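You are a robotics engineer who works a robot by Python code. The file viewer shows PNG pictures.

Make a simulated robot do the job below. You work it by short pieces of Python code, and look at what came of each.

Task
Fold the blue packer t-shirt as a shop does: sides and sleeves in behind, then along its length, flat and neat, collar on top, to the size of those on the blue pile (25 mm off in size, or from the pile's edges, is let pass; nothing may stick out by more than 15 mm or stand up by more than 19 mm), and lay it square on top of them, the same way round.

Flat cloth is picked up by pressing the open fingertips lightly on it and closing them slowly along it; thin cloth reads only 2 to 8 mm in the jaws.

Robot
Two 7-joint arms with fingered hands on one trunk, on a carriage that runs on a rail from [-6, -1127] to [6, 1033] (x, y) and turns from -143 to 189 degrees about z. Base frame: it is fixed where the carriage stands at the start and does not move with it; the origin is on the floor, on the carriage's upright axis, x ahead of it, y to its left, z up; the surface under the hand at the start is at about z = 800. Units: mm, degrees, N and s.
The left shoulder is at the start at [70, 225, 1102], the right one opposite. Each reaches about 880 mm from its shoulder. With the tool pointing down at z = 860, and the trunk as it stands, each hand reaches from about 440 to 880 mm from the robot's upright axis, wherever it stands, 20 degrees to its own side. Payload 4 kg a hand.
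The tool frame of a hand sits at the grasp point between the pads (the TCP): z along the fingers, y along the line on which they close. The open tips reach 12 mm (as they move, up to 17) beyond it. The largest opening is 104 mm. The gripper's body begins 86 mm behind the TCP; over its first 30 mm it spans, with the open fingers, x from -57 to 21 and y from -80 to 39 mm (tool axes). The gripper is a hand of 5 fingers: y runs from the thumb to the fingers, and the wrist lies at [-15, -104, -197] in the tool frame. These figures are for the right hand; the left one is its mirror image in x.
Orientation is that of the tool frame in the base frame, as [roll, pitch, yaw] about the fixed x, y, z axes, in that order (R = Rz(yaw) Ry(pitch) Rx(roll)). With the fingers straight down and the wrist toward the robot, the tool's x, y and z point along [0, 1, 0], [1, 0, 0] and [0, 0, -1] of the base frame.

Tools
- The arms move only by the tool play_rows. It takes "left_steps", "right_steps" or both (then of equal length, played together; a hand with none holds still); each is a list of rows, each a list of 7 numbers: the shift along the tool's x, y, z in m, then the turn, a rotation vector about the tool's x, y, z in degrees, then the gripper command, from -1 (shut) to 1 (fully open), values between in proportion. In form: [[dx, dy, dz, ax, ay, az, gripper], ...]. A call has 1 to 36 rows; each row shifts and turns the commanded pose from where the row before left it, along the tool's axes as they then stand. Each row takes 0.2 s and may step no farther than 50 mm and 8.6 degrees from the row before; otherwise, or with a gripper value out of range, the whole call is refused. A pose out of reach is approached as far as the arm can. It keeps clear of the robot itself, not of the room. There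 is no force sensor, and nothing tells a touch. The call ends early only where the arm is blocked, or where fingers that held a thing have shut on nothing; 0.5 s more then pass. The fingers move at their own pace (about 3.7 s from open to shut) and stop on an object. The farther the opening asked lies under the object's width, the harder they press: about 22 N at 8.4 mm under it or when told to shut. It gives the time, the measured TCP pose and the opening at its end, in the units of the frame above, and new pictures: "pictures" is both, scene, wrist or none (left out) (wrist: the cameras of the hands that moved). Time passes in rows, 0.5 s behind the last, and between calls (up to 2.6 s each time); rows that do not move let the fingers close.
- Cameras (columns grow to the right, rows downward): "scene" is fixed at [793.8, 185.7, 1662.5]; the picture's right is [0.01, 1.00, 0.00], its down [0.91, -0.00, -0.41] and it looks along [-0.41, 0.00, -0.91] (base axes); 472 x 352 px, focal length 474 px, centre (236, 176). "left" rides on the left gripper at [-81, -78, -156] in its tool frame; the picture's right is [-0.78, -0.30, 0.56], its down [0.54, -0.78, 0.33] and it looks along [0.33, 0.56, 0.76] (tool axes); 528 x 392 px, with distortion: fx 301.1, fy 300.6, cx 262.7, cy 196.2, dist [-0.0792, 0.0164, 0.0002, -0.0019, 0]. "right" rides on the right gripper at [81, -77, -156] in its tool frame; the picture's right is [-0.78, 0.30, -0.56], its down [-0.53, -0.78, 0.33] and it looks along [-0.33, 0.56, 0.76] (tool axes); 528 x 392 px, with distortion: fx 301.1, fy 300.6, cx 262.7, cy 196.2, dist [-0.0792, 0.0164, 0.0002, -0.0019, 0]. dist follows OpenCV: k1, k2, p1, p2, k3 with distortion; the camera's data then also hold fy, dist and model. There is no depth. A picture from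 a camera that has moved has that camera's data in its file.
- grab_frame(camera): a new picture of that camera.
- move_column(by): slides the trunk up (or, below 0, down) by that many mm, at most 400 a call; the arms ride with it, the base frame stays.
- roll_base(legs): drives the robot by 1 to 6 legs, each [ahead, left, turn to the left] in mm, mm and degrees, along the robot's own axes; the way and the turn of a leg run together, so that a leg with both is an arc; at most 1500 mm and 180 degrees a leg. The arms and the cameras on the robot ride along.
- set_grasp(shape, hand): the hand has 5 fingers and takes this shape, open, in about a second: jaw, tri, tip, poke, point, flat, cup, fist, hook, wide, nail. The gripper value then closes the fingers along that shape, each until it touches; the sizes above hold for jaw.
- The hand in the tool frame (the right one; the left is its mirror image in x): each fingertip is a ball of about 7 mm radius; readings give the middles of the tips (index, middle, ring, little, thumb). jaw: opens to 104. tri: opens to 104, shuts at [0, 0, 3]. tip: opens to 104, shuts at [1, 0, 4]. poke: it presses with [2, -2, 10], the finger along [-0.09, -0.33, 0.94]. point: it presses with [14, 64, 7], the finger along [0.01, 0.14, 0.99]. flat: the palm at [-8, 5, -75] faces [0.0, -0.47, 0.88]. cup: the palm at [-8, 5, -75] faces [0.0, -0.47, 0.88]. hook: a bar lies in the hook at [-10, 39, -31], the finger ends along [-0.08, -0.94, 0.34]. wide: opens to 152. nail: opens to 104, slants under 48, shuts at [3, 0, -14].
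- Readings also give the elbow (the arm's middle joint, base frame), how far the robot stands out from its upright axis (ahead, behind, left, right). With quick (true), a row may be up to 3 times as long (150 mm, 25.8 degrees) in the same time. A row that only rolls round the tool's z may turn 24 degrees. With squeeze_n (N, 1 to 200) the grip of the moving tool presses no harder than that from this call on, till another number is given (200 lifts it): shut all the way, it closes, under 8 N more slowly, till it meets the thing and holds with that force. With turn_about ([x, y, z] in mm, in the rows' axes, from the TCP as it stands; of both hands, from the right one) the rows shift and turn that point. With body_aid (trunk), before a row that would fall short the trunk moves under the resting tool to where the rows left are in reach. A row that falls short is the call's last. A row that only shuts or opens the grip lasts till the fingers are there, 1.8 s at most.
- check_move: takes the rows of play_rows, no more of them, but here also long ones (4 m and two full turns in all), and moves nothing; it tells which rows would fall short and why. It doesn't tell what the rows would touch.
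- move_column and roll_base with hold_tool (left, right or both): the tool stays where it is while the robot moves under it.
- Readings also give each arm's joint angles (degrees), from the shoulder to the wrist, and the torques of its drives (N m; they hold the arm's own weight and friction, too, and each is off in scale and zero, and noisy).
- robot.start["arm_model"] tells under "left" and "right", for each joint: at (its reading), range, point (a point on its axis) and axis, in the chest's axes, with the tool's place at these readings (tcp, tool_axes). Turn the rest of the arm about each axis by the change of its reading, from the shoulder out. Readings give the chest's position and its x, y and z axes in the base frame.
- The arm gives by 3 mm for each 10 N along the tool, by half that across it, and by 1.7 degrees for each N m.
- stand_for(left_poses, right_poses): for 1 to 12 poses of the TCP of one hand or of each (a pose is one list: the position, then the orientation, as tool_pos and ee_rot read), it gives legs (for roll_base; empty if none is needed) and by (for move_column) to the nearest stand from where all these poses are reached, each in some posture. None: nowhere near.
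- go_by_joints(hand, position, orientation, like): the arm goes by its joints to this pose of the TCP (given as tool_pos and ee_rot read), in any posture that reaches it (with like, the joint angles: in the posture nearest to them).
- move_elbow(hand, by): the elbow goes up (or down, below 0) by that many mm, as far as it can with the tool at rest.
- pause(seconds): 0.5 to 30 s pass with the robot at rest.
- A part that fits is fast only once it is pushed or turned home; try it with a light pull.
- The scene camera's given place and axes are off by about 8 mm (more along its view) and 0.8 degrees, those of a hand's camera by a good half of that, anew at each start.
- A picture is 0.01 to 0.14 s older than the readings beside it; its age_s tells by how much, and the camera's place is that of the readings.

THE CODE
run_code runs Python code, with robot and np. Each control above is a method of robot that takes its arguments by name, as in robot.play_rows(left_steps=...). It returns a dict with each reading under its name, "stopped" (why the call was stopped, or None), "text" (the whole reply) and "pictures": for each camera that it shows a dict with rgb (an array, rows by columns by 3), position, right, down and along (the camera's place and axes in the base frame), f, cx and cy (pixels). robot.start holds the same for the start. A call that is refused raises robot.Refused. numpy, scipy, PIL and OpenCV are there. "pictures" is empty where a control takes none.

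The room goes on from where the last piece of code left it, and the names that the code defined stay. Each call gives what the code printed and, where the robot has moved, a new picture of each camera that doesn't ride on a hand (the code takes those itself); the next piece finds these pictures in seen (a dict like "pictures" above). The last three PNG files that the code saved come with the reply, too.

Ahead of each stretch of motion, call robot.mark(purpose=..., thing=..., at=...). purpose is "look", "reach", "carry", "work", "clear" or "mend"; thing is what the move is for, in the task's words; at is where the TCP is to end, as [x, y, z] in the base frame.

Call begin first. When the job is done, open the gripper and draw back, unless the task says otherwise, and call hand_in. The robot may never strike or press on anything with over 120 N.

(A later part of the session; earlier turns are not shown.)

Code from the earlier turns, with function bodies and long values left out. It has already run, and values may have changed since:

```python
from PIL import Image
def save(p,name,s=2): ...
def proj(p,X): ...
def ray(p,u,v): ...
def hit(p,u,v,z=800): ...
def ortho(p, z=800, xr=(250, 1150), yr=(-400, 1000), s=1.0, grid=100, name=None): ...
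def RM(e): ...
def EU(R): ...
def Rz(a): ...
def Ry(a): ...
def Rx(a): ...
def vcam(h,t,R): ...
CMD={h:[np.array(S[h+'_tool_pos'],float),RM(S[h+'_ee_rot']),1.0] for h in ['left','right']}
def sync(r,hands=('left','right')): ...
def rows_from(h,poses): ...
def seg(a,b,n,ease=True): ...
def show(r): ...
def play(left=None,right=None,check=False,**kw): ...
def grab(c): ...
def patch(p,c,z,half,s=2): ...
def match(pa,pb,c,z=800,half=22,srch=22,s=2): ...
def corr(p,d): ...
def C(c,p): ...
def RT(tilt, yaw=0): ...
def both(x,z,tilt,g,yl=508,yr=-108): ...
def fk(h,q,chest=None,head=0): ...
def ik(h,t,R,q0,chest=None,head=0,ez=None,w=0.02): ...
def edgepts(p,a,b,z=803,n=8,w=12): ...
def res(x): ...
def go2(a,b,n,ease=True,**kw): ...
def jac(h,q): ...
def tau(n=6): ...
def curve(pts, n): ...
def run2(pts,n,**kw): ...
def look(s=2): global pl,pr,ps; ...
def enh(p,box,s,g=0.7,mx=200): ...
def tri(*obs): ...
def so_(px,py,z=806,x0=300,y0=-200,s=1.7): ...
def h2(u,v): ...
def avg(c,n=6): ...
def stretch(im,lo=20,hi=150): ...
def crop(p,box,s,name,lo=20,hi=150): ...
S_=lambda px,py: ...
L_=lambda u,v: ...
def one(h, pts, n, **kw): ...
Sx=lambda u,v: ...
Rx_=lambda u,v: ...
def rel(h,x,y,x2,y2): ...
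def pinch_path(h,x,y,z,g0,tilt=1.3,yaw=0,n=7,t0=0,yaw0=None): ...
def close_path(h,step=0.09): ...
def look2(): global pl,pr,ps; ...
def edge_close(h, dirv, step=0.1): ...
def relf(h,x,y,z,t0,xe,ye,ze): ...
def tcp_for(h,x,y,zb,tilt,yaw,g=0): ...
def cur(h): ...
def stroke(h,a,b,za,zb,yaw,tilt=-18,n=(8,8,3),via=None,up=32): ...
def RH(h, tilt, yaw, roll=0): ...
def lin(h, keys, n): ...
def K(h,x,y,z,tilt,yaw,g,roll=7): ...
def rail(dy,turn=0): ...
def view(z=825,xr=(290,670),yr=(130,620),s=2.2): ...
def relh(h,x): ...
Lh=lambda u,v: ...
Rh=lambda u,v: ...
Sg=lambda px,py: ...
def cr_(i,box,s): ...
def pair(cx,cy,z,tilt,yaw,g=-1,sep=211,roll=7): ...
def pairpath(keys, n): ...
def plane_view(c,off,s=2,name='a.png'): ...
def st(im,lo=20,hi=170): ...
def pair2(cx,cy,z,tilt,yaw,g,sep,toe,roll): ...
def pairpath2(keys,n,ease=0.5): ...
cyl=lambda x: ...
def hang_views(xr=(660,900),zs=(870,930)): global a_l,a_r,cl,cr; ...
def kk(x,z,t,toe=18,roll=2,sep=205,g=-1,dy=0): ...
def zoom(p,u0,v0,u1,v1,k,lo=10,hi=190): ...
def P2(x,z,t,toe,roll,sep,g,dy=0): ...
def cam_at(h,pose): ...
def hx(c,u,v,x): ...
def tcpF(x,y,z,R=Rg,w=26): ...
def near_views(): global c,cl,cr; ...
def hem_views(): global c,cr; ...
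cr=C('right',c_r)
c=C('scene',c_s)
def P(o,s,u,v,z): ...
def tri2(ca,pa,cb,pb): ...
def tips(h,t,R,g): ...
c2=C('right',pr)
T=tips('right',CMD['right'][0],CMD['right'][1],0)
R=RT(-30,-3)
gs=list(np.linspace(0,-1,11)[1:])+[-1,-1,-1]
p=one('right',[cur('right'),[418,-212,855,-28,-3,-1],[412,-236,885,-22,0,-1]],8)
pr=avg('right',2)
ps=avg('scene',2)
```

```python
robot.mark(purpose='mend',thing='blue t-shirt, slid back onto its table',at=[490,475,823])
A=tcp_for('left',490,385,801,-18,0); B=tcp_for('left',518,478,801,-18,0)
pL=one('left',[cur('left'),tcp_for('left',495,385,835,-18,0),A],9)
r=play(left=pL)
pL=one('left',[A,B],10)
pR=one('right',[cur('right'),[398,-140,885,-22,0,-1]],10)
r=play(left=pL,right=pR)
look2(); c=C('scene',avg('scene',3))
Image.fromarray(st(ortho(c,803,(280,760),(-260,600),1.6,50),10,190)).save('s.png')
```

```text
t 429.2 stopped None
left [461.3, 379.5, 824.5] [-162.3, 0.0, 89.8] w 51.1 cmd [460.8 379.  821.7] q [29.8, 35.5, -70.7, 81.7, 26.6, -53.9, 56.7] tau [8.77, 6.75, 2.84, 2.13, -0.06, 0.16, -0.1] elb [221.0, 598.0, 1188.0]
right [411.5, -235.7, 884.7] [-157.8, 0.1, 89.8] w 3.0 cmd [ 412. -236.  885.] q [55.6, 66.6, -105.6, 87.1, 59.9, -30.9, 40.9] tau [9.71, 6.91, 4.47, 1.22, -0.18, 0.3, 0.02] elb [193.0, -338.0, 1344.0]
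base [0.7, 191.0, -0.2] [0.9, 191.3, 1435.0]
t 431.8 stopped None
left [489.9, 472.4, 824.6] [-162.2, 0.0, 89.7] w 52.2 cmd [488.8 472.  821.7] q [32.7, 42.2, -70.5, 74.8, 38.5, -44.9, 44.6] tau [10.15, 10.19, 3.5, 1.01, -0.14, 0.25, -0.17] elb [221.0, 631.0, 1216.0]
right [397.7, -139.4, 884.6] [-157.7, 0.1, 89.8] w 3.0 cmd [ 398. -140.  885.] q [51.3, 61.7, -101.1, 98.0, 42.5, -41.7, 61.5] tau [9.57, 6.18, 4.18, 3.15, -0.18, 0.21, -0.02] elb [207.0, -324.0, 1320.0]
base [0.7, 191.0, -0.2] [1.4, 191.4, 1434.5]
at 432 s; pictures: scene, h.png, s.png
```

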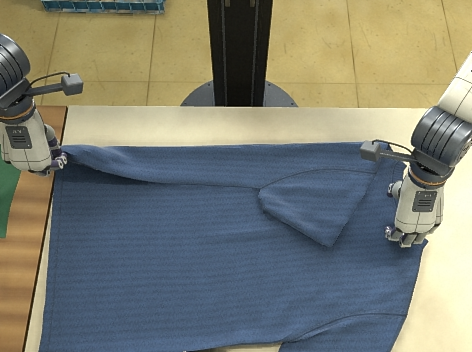

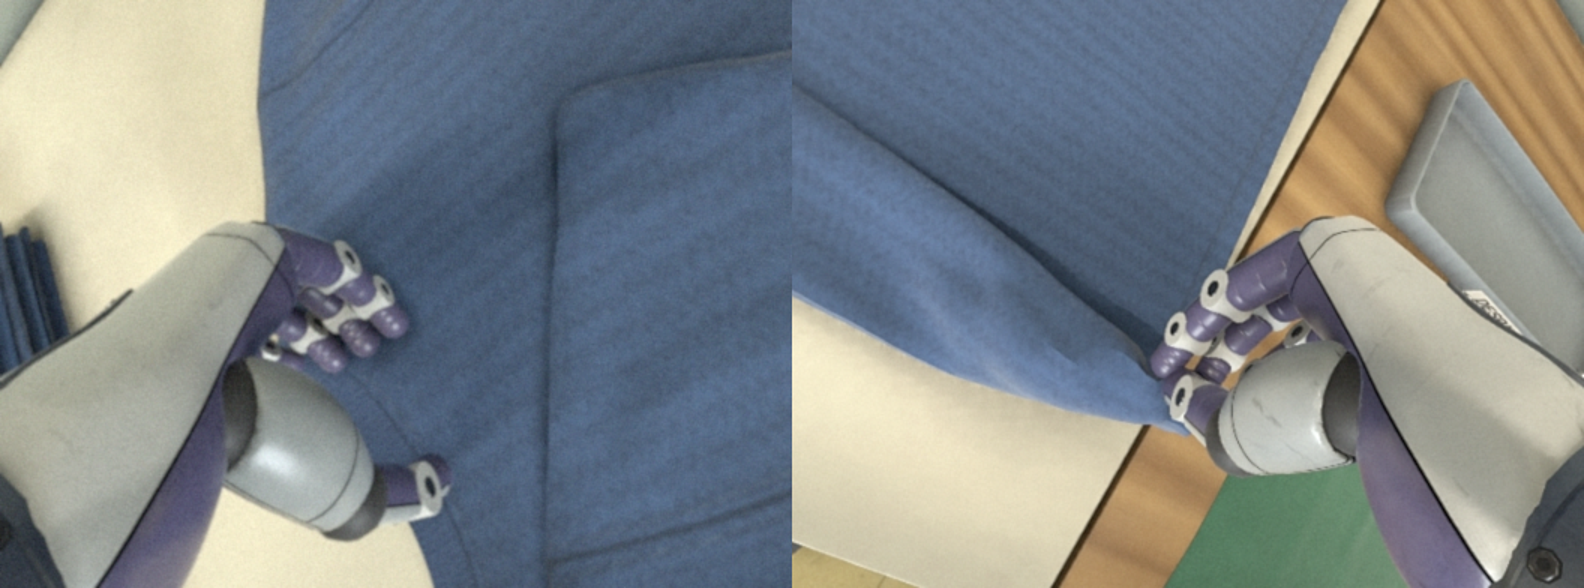

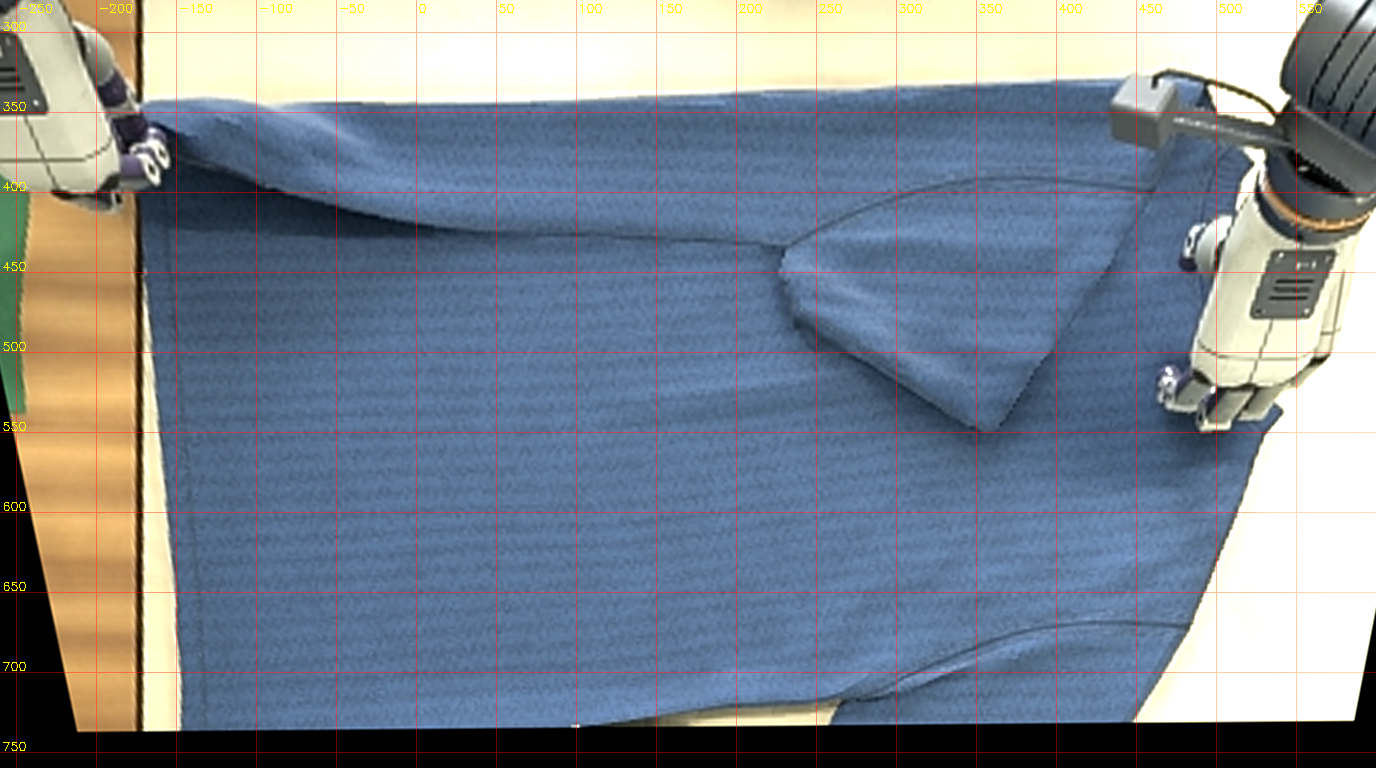

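```python
robot.mark(purpose='mend',thing='near side flap of the blue t-shirt',at=[435,-166,866])
A=tcp_for('left',452,268,805,-18,0)
pL=one('left',[cur('left'),tcp_for('left',512,465,835,-18,0),tcp_for('left',462,300,850,-18,0),tcp_for('left',452,268,830,-18,0),A],13)
r=play(left=pL)
pR=one('right',[cur('right'),[412,-160,888,-24,0,-1],[436,-168,868,-28,0,-1]],8)
r=play(right=pR)
look2(); c=C('scene',avg('scene',3))
Image.fromarray(st(ortho(c,803,(280,600),(-260,400),2.2,50),10,190)).save('s.png')
```

```text
t 434.9 stopped None
left [422.4, 262.8, 827.7] [-162.1, -0.1, 89.7] w 51.3 cmd [422.8 262.  825.7] q [28.5, 23.9, -74.5, 84.4, 16.9, -64.6, 67.7] tau [9.26, 1.51, 2.8, 3.09, -0.21, 0.25, -0.06] elb [229.0, 536.0, 1157.0]
right [397.8, -139.5, 884.6] [-157.7, 0.1, 89.8] w 3.0 cmd [ 398. -140.  885.] q [51.3, 61.7, -101.1, 97.9, 42.5, -41.6, 61.4] tau [9.75, 6.7, 4.33, 2.69, -0.22, 0.17, -0.05] elb [207.0, -324.0, 1320.0]
base [0.7, 191.0, -0.2] [1.5, 191.6, 1434.7]
t 437.0 stopped None
left [422.4, 262.8, 828.0] [-162.2, 0.0, 89.7] w 51.3 cmd [422.8 262.  825.7] q [28.5, 23.9, -74.5, 84.5, 16.9, -64.6, 67.8] tau [9.7, 1.57, 2.94, 2.75, -0.18, 0.16, -0.13] elb [229.0, 536.0, 1157.0]
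right [435.8, -167.6, 867.6] [-151.9, -0.2, 89.8] w 3.0 cmd [ 436. -168.  868.] q [56.1, 55.6, -104.1, 82.3, 63.9, -39.7, 42.3] tau [11.53, 5.66, 4.43, 1.07, -0.32, 0.13, 0.04] elb [241.0, -303.0, 1314.0]
base [0.7, 191.0, -0.2] [1.5, 191.6, 1434.6]
at 437 s; pictures: scene, h.png, s.png
```

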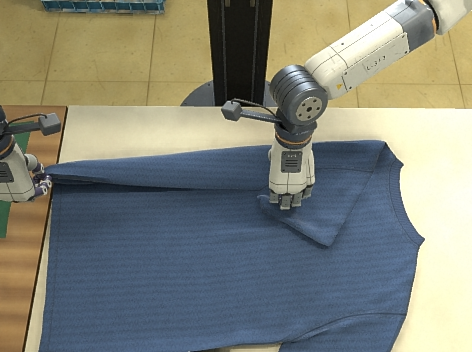

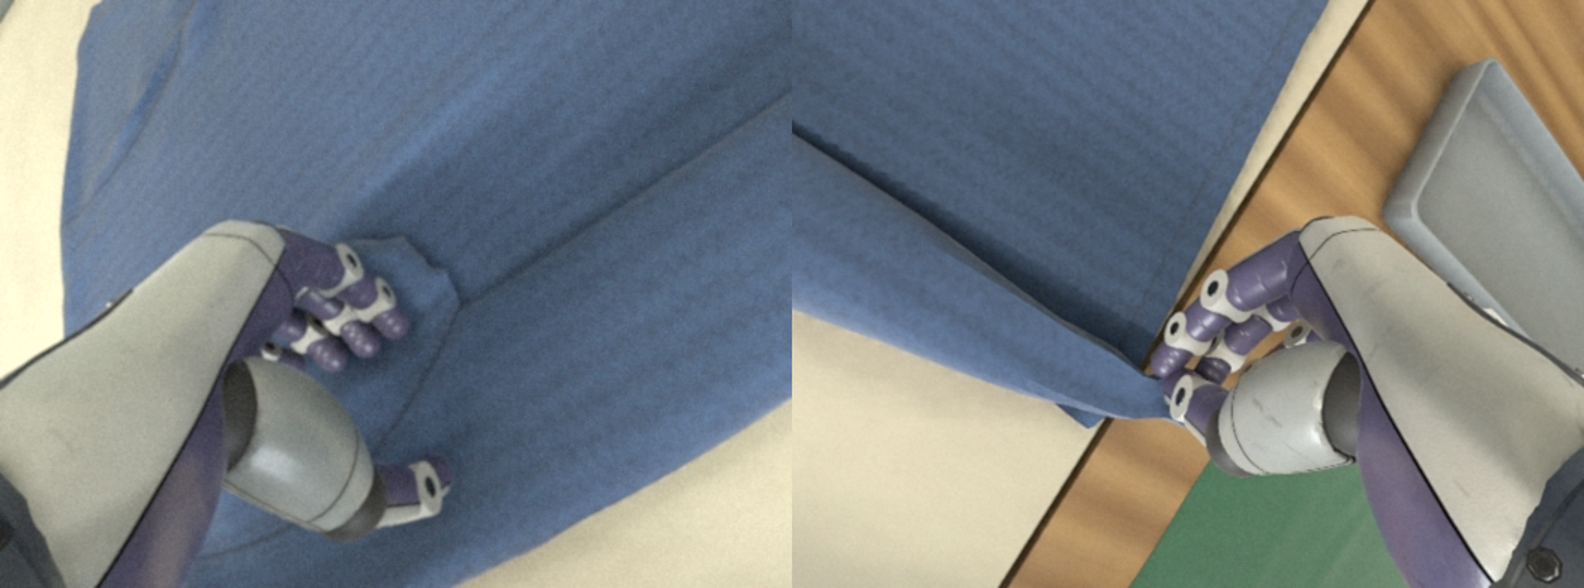

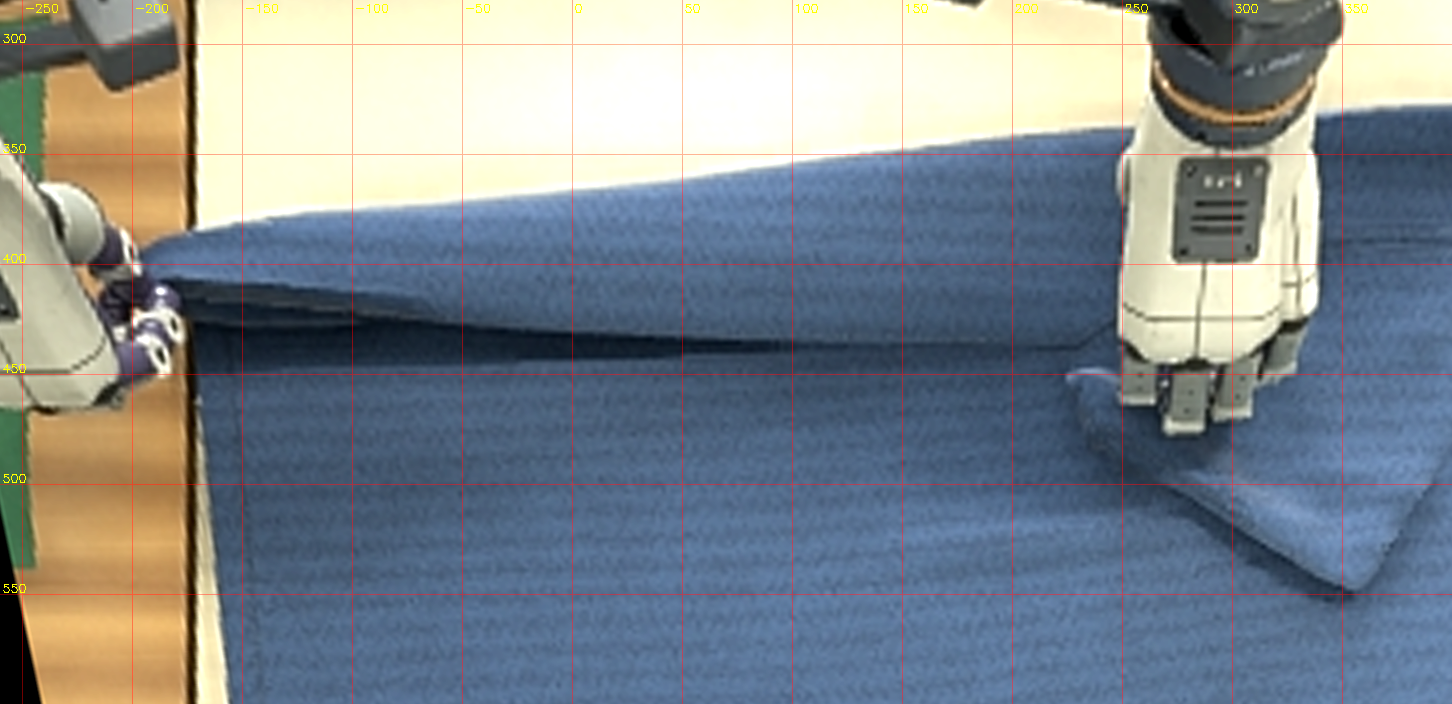

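```python
pr=avg('right',4); ps=avg('scene',6); cr=C('right',pr); c=C('scene',ps)
Image.fromarray(st(pr['rgb'],10,170)[120:330,40:340]).resize((1500,1050),Image.BICUBIC).save('a.png')
Image.fromarray(st(ps['rgb'],5,140)[140:220,20:180]).resize((1440,720),Image.BICUBIC).save('b.png')
print(hit(cr,(1088-792)/1.5,428/1.5,804), hit(cr,(1058-792)/1.5,404/1.5,804))
```

```text
[ 389.22713014 -164.30987178  804.        ] [ 393.07325257 -143.38892812  804.        ]
at 437 s; pictures: a.png, b.png
```

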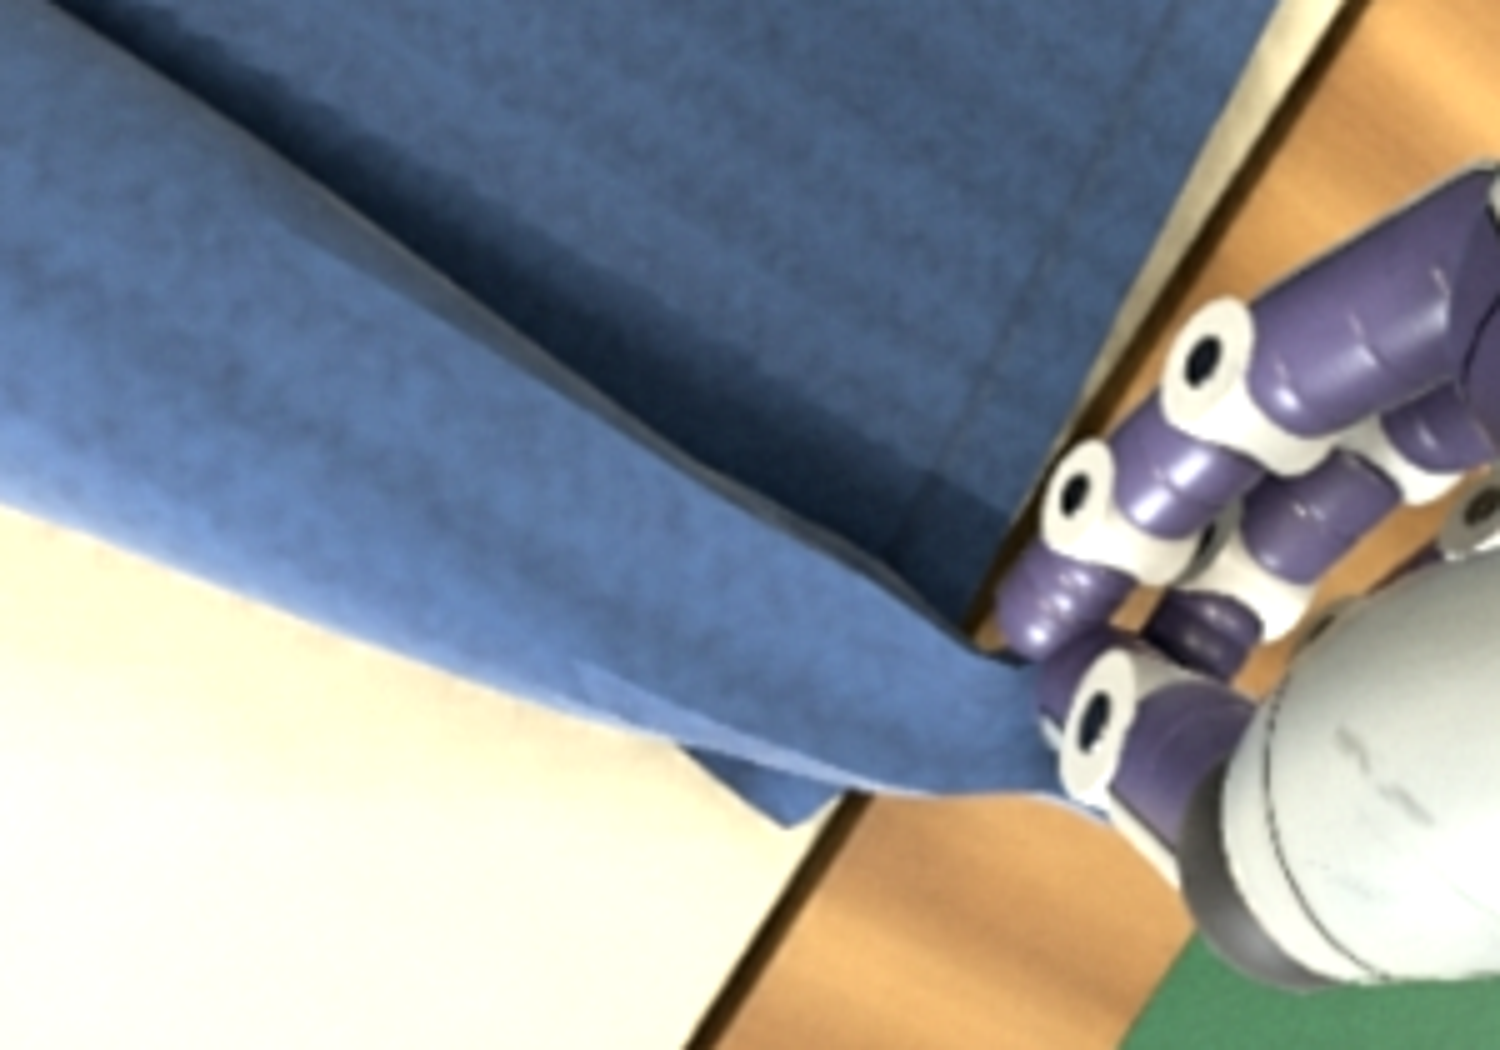

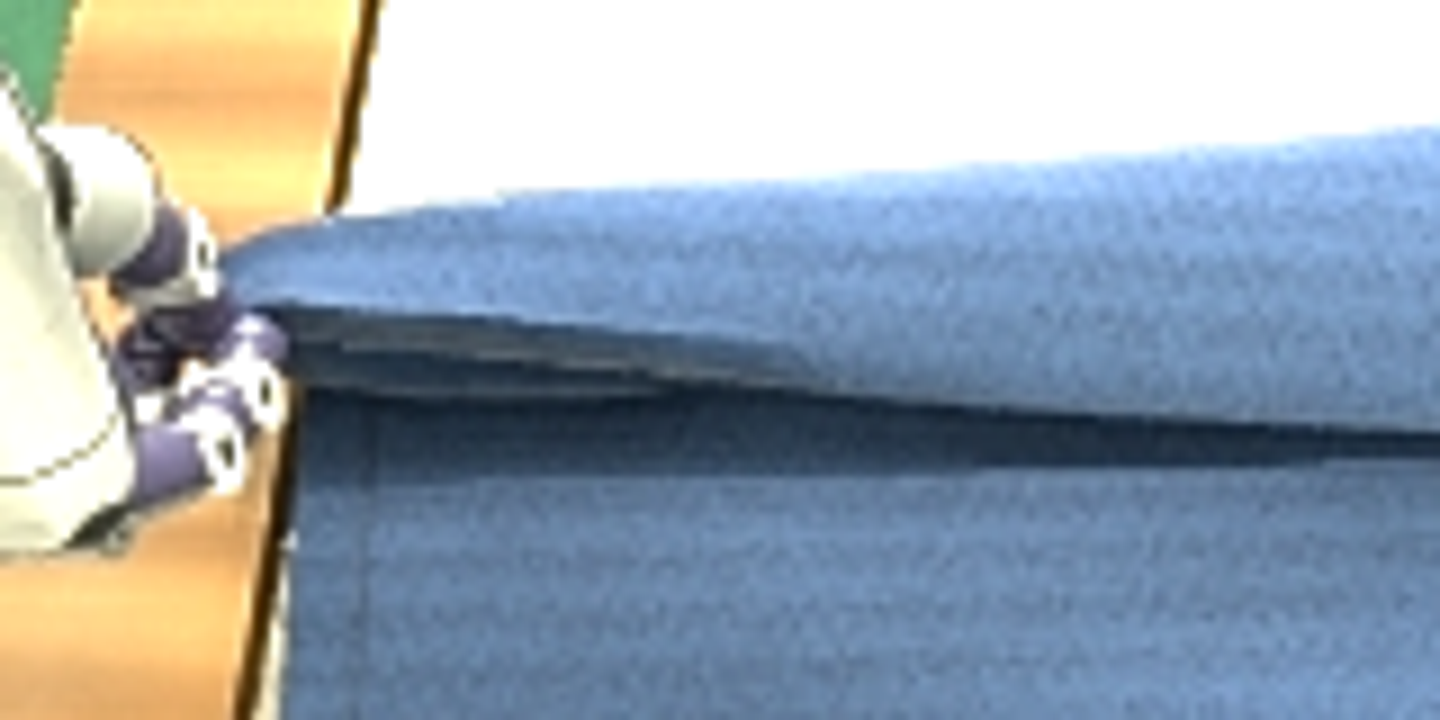

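```python
robot.mark(purpose='mend',thing='near side flap of the blue t-shirt',at=[458,-159,898])
pR=one('right',[cur('right'),[440,-160,895,-28,0,-1],[458,-159,898,-30,0,-1]],6)
r=play(right=pR)
pr=avg('right',4); ps=avg('scene',6); cr=C('right',pr); c=C('scene',ps)
Image.fromarray(st(pr['rgb'],10,170)[120:392,0:380]).resize((1330,952),Image.BICUBIC).save('a.png')
Image.fromarray(st(ps['rgb'],5,140)[130:230,10:210]).resize((1400,700),Image.BICUBIC).save('b.png')
Image.fromarray(st(ortho(c,803,(280,600),(-260,400),2.2,50),10,190)).save('s.png')
```

```text
t 438.8 stopped None
left [422.4, 262.8, 828.0] [-162.2, 0.0, 89.7] w 51.3 cmd [422.8 262.  825.7] q [28.5, 23.9, -74.5, 84.5, 16.9, -64.6, 67.8] tau [9.7, 1.44, 3.0, 2.82, -0.15, 0.19, -0.12] elb [229.0, 536.0, 1157.0]
right [458.2, -158.3, 897.2] [-150.2, -0.2, 89.8] w 3.0 cmd [ 458. -159.  898.] q [59.4, 54.7, -102.1, 82.3, 68.7, -45.8, 38.8] tau [12.79, 5.59, 4.54, 1.69, -0.26, 0.08, 0.01] elb [251.0, -300.0, 1323.0]
base [0.7, 191.0, -0.2] [1.4, 191.6, 1434.6]
at 439 s; pictures: scene, a.png, b.png, s.png
```

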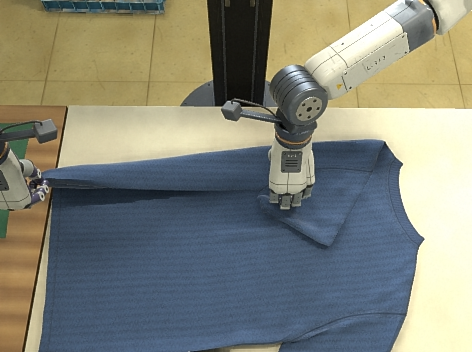

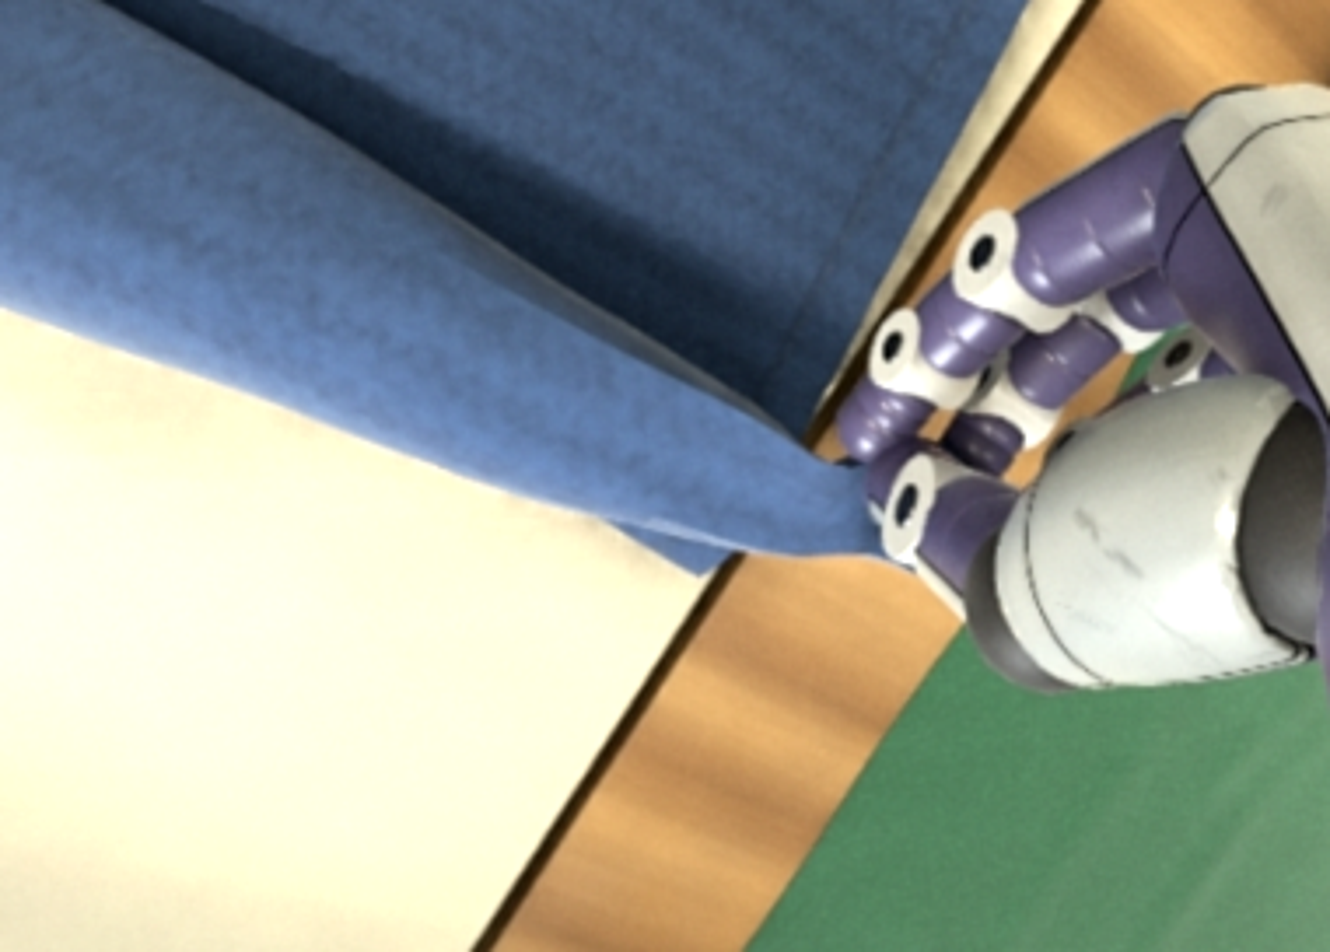

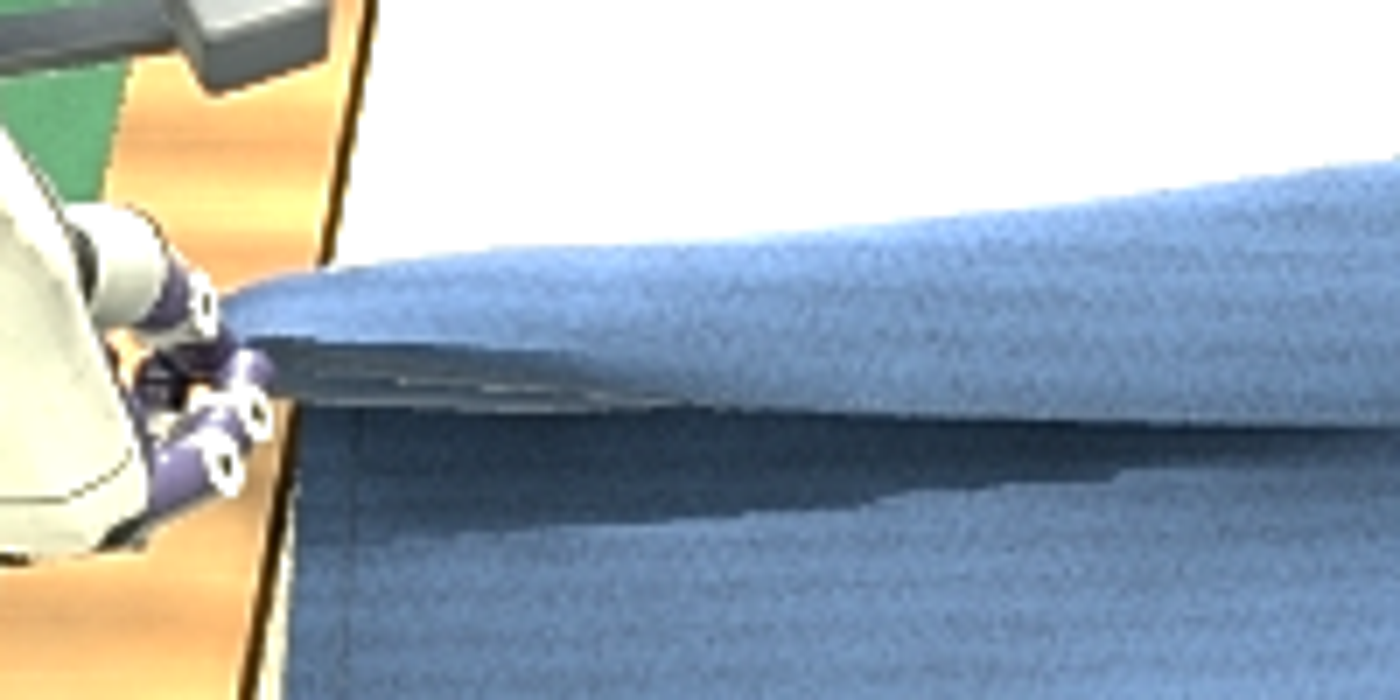

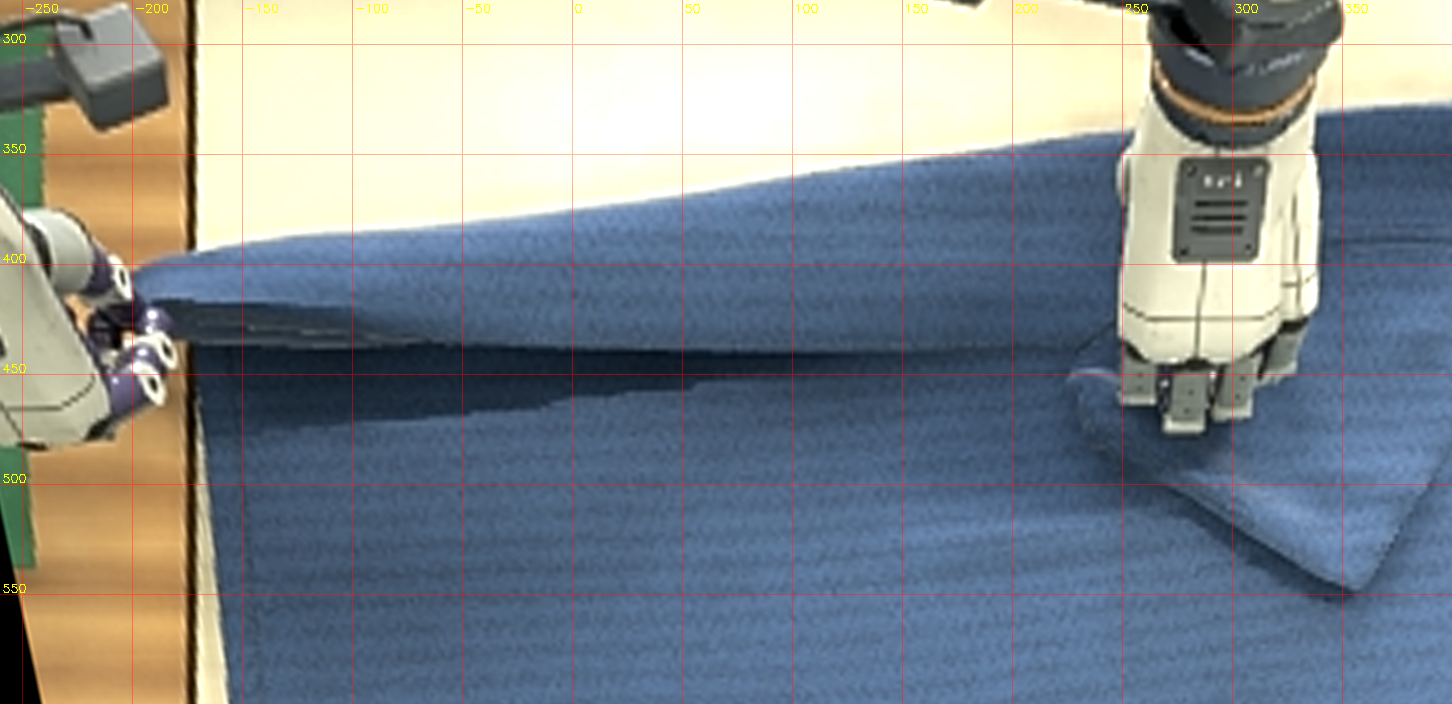

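```python
robot.mark(purpose='mend',thing='near side flap of the blue t-shirt',at=[436,-161,852])
pR=one('right',[cur('right'),[442,-159,880,-2,0,-1],[436,-161,852,14,0,-1]],9)
r=play(right=pR)
def v3():
    global pr,ps,cr,c
    pr=avg('right',4); ps=avg('scene',6); cr=C('right',pr); c=C('scene',ps)
    Image.fromarray(st(pr['rgb'],10,170)[120:392,0:380]).resize((1330,952),Image.BICUBIC).save('a.png')
    Image.fromarray(st(ps['rgb'],5,140)[130:230,10:210]).resize((1400,700),Image.BICUBIC).save('b.png')
    Image.fromarray(np.hstack([st(ortho(cc,805,(320,540),(-220,80),2.5,25),10,170) for cc in (cr,c)])).save('s.png')
v3()
```

```text
t 441.7 stopped None
left [422.4, 262.9, 827.9] [-162.2, 0.0, 89.7] w 51.3 cmd [422.8 262.  825.7] q [28.5, 23.9, -74.5, 84.4, 16.9, -64.6, 67.8] tau [9.65, 1.03, 2.89, 2.74, -0.14, 0.15, -0.13] elb [229.0, 536.0, 1157.0]
right [436.1, -160.0, 851.7] [165.9, 0.0, 89.8] w 1.8 cmd [ 436. -161.  852.] q [18.5, 60.2, -77.7, 91.3, -40.3, -35.0, 118.3] tau [6.25, 10.91, 3.95, 4.12, -0.54, -0.52, 0.06] elb [134.0, -319.0, 1260.0]
base [0.7, 191.0, -0.2] [1.5, 191.6, 1434.7]
at 442 s; pictures: scene, a.png, b.png, s.png
```

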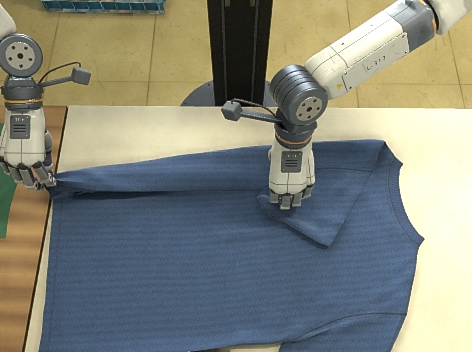

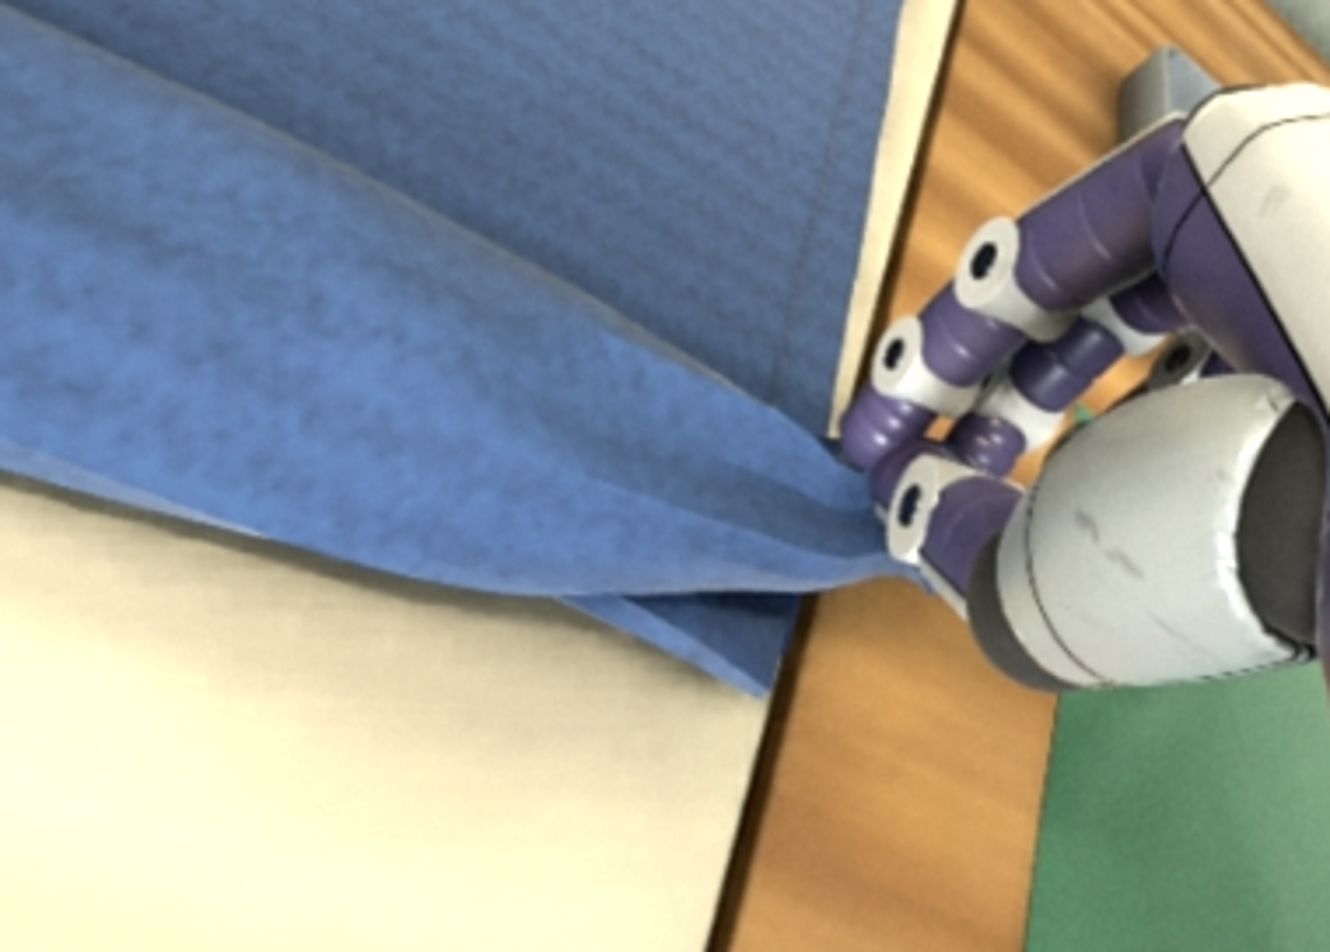

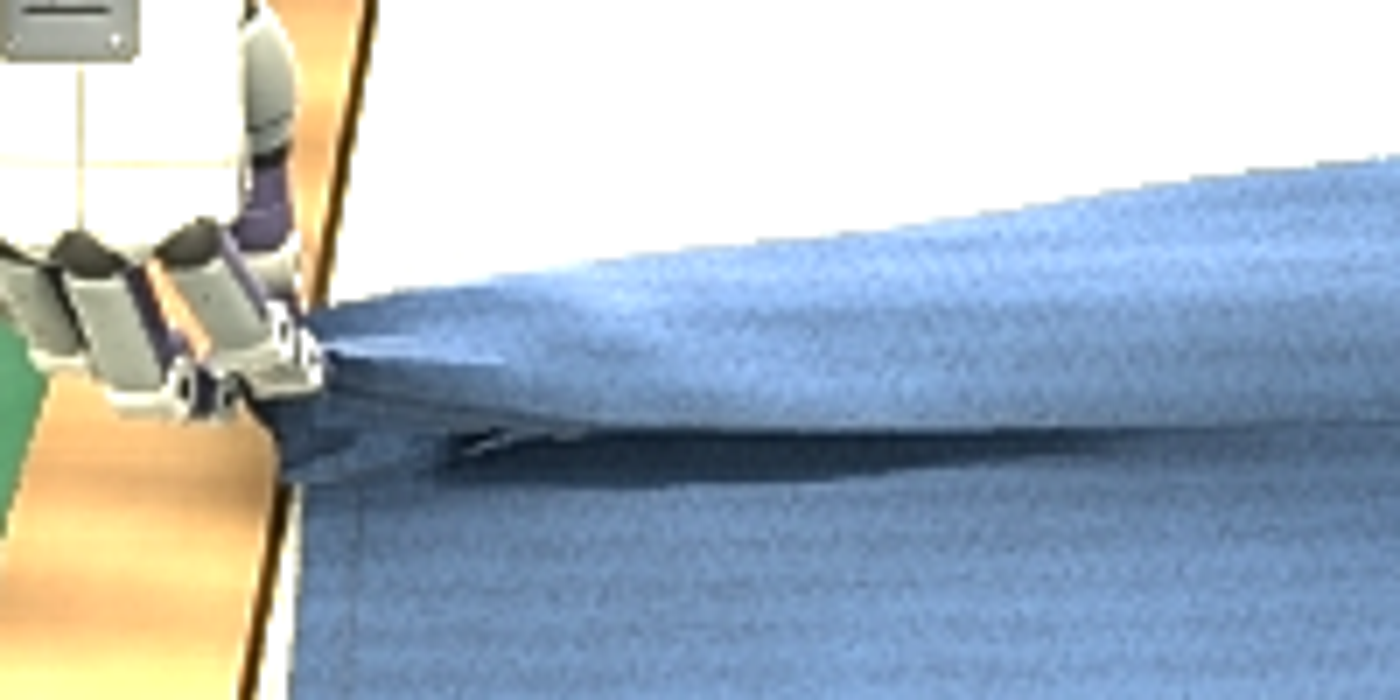

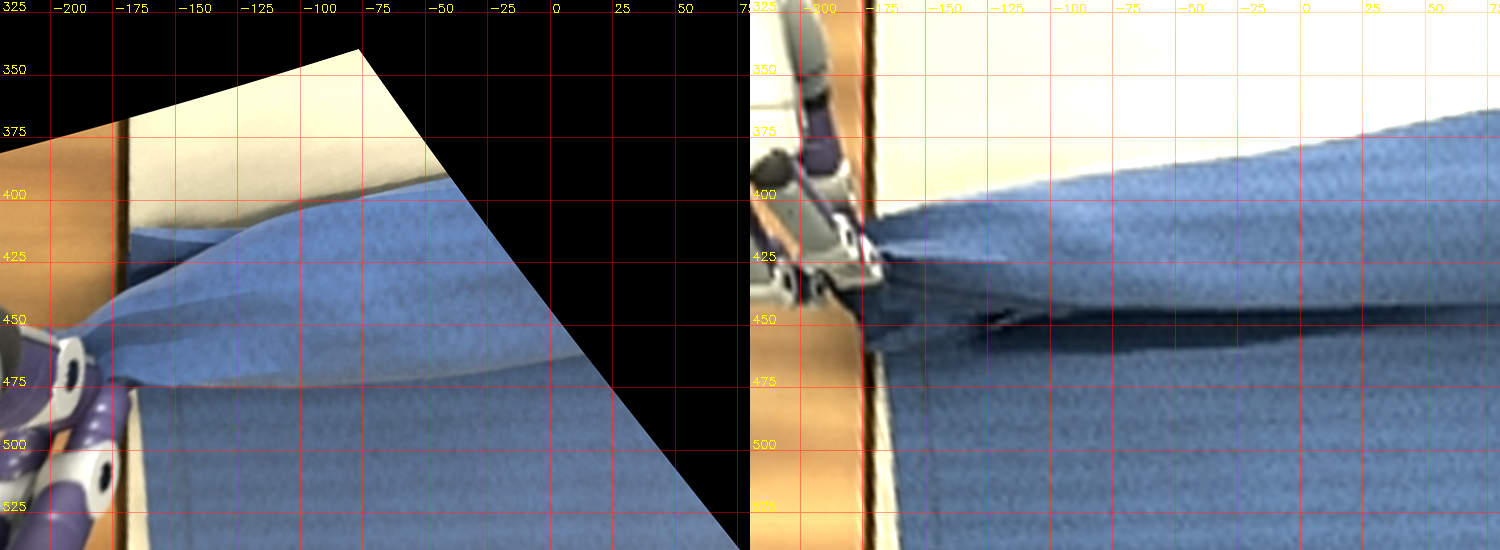

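```python
pR=one('right',[cur('right'),[392,-158,874,10,0,-1],[345,-152,864,8,0,-1],[316,-147,838,8,0,-1]],14)
r=play(right=pR,check=True)
```

```text
every row is in reach
right fingertips at the last pose, as now bent (base frame): [[324.0, -139.0, 834.0], [323.0, -158.0, 835.0], [319.0, -175.0, 838.0], [319.0, -190.0, 850.0], [316.0, -147.0, 837.0]]
at 442 s; pictures: scene
```

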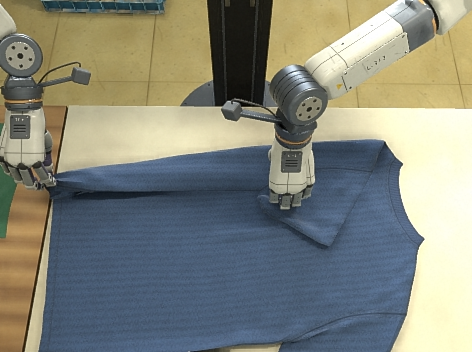

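```python
robot.mark(purpose='mend',thing='near side flap of the blue t-shirt',at=[316,-147,838])
r=play(right=pR)
def v3(xr=(260,520),yr=(-220,280)):
    global pr,ps,cr,c
    pr=avg('right',4); ps=avg('scene',6); cr=C('right',pr); c=C('scene',ps)
    Image.fromarray(st(pr['rgb'],10,190)).resize((1320,980),Image.BICUBIC).save('a.png')
    Image.fromarray(st(ortho(c,805,xr,yr,3,50),5,150)).save('s.png')
v3()
```

```text
t 445.0 stopped None
left [422.5, 262.8, 828.0] [-162.2, 0.0, 89.7] w 51.3 cmd [422.8 262.  825.7] q [28.5, 23.9, -74.5, 84.4, 16.9, -64.6, 67.8] tau [9.68, 1.44, 2.92, 2.74, -0.18, 0.15, -0.12] elb [229.0, 536.0, 1157.0]
right [316.2, -147.1, 837.5] [171.8, 0.1, 89.9] w 0.2 cmd [ 316. -147.  838.] q [9.2, 64.9, -82.2, 101.1, -44.4, -43.6, 121.6] tau [3.55, 11.21, 1.78, 4.5, -0.5, -0.35, 0.01] elb [99.0, -333.0, 1275.0]
base [0.7, 191.0, -0.2] [1.5, 191.6, 1434.8]
at 445 s; pictures: scene, a.png, s.png
```

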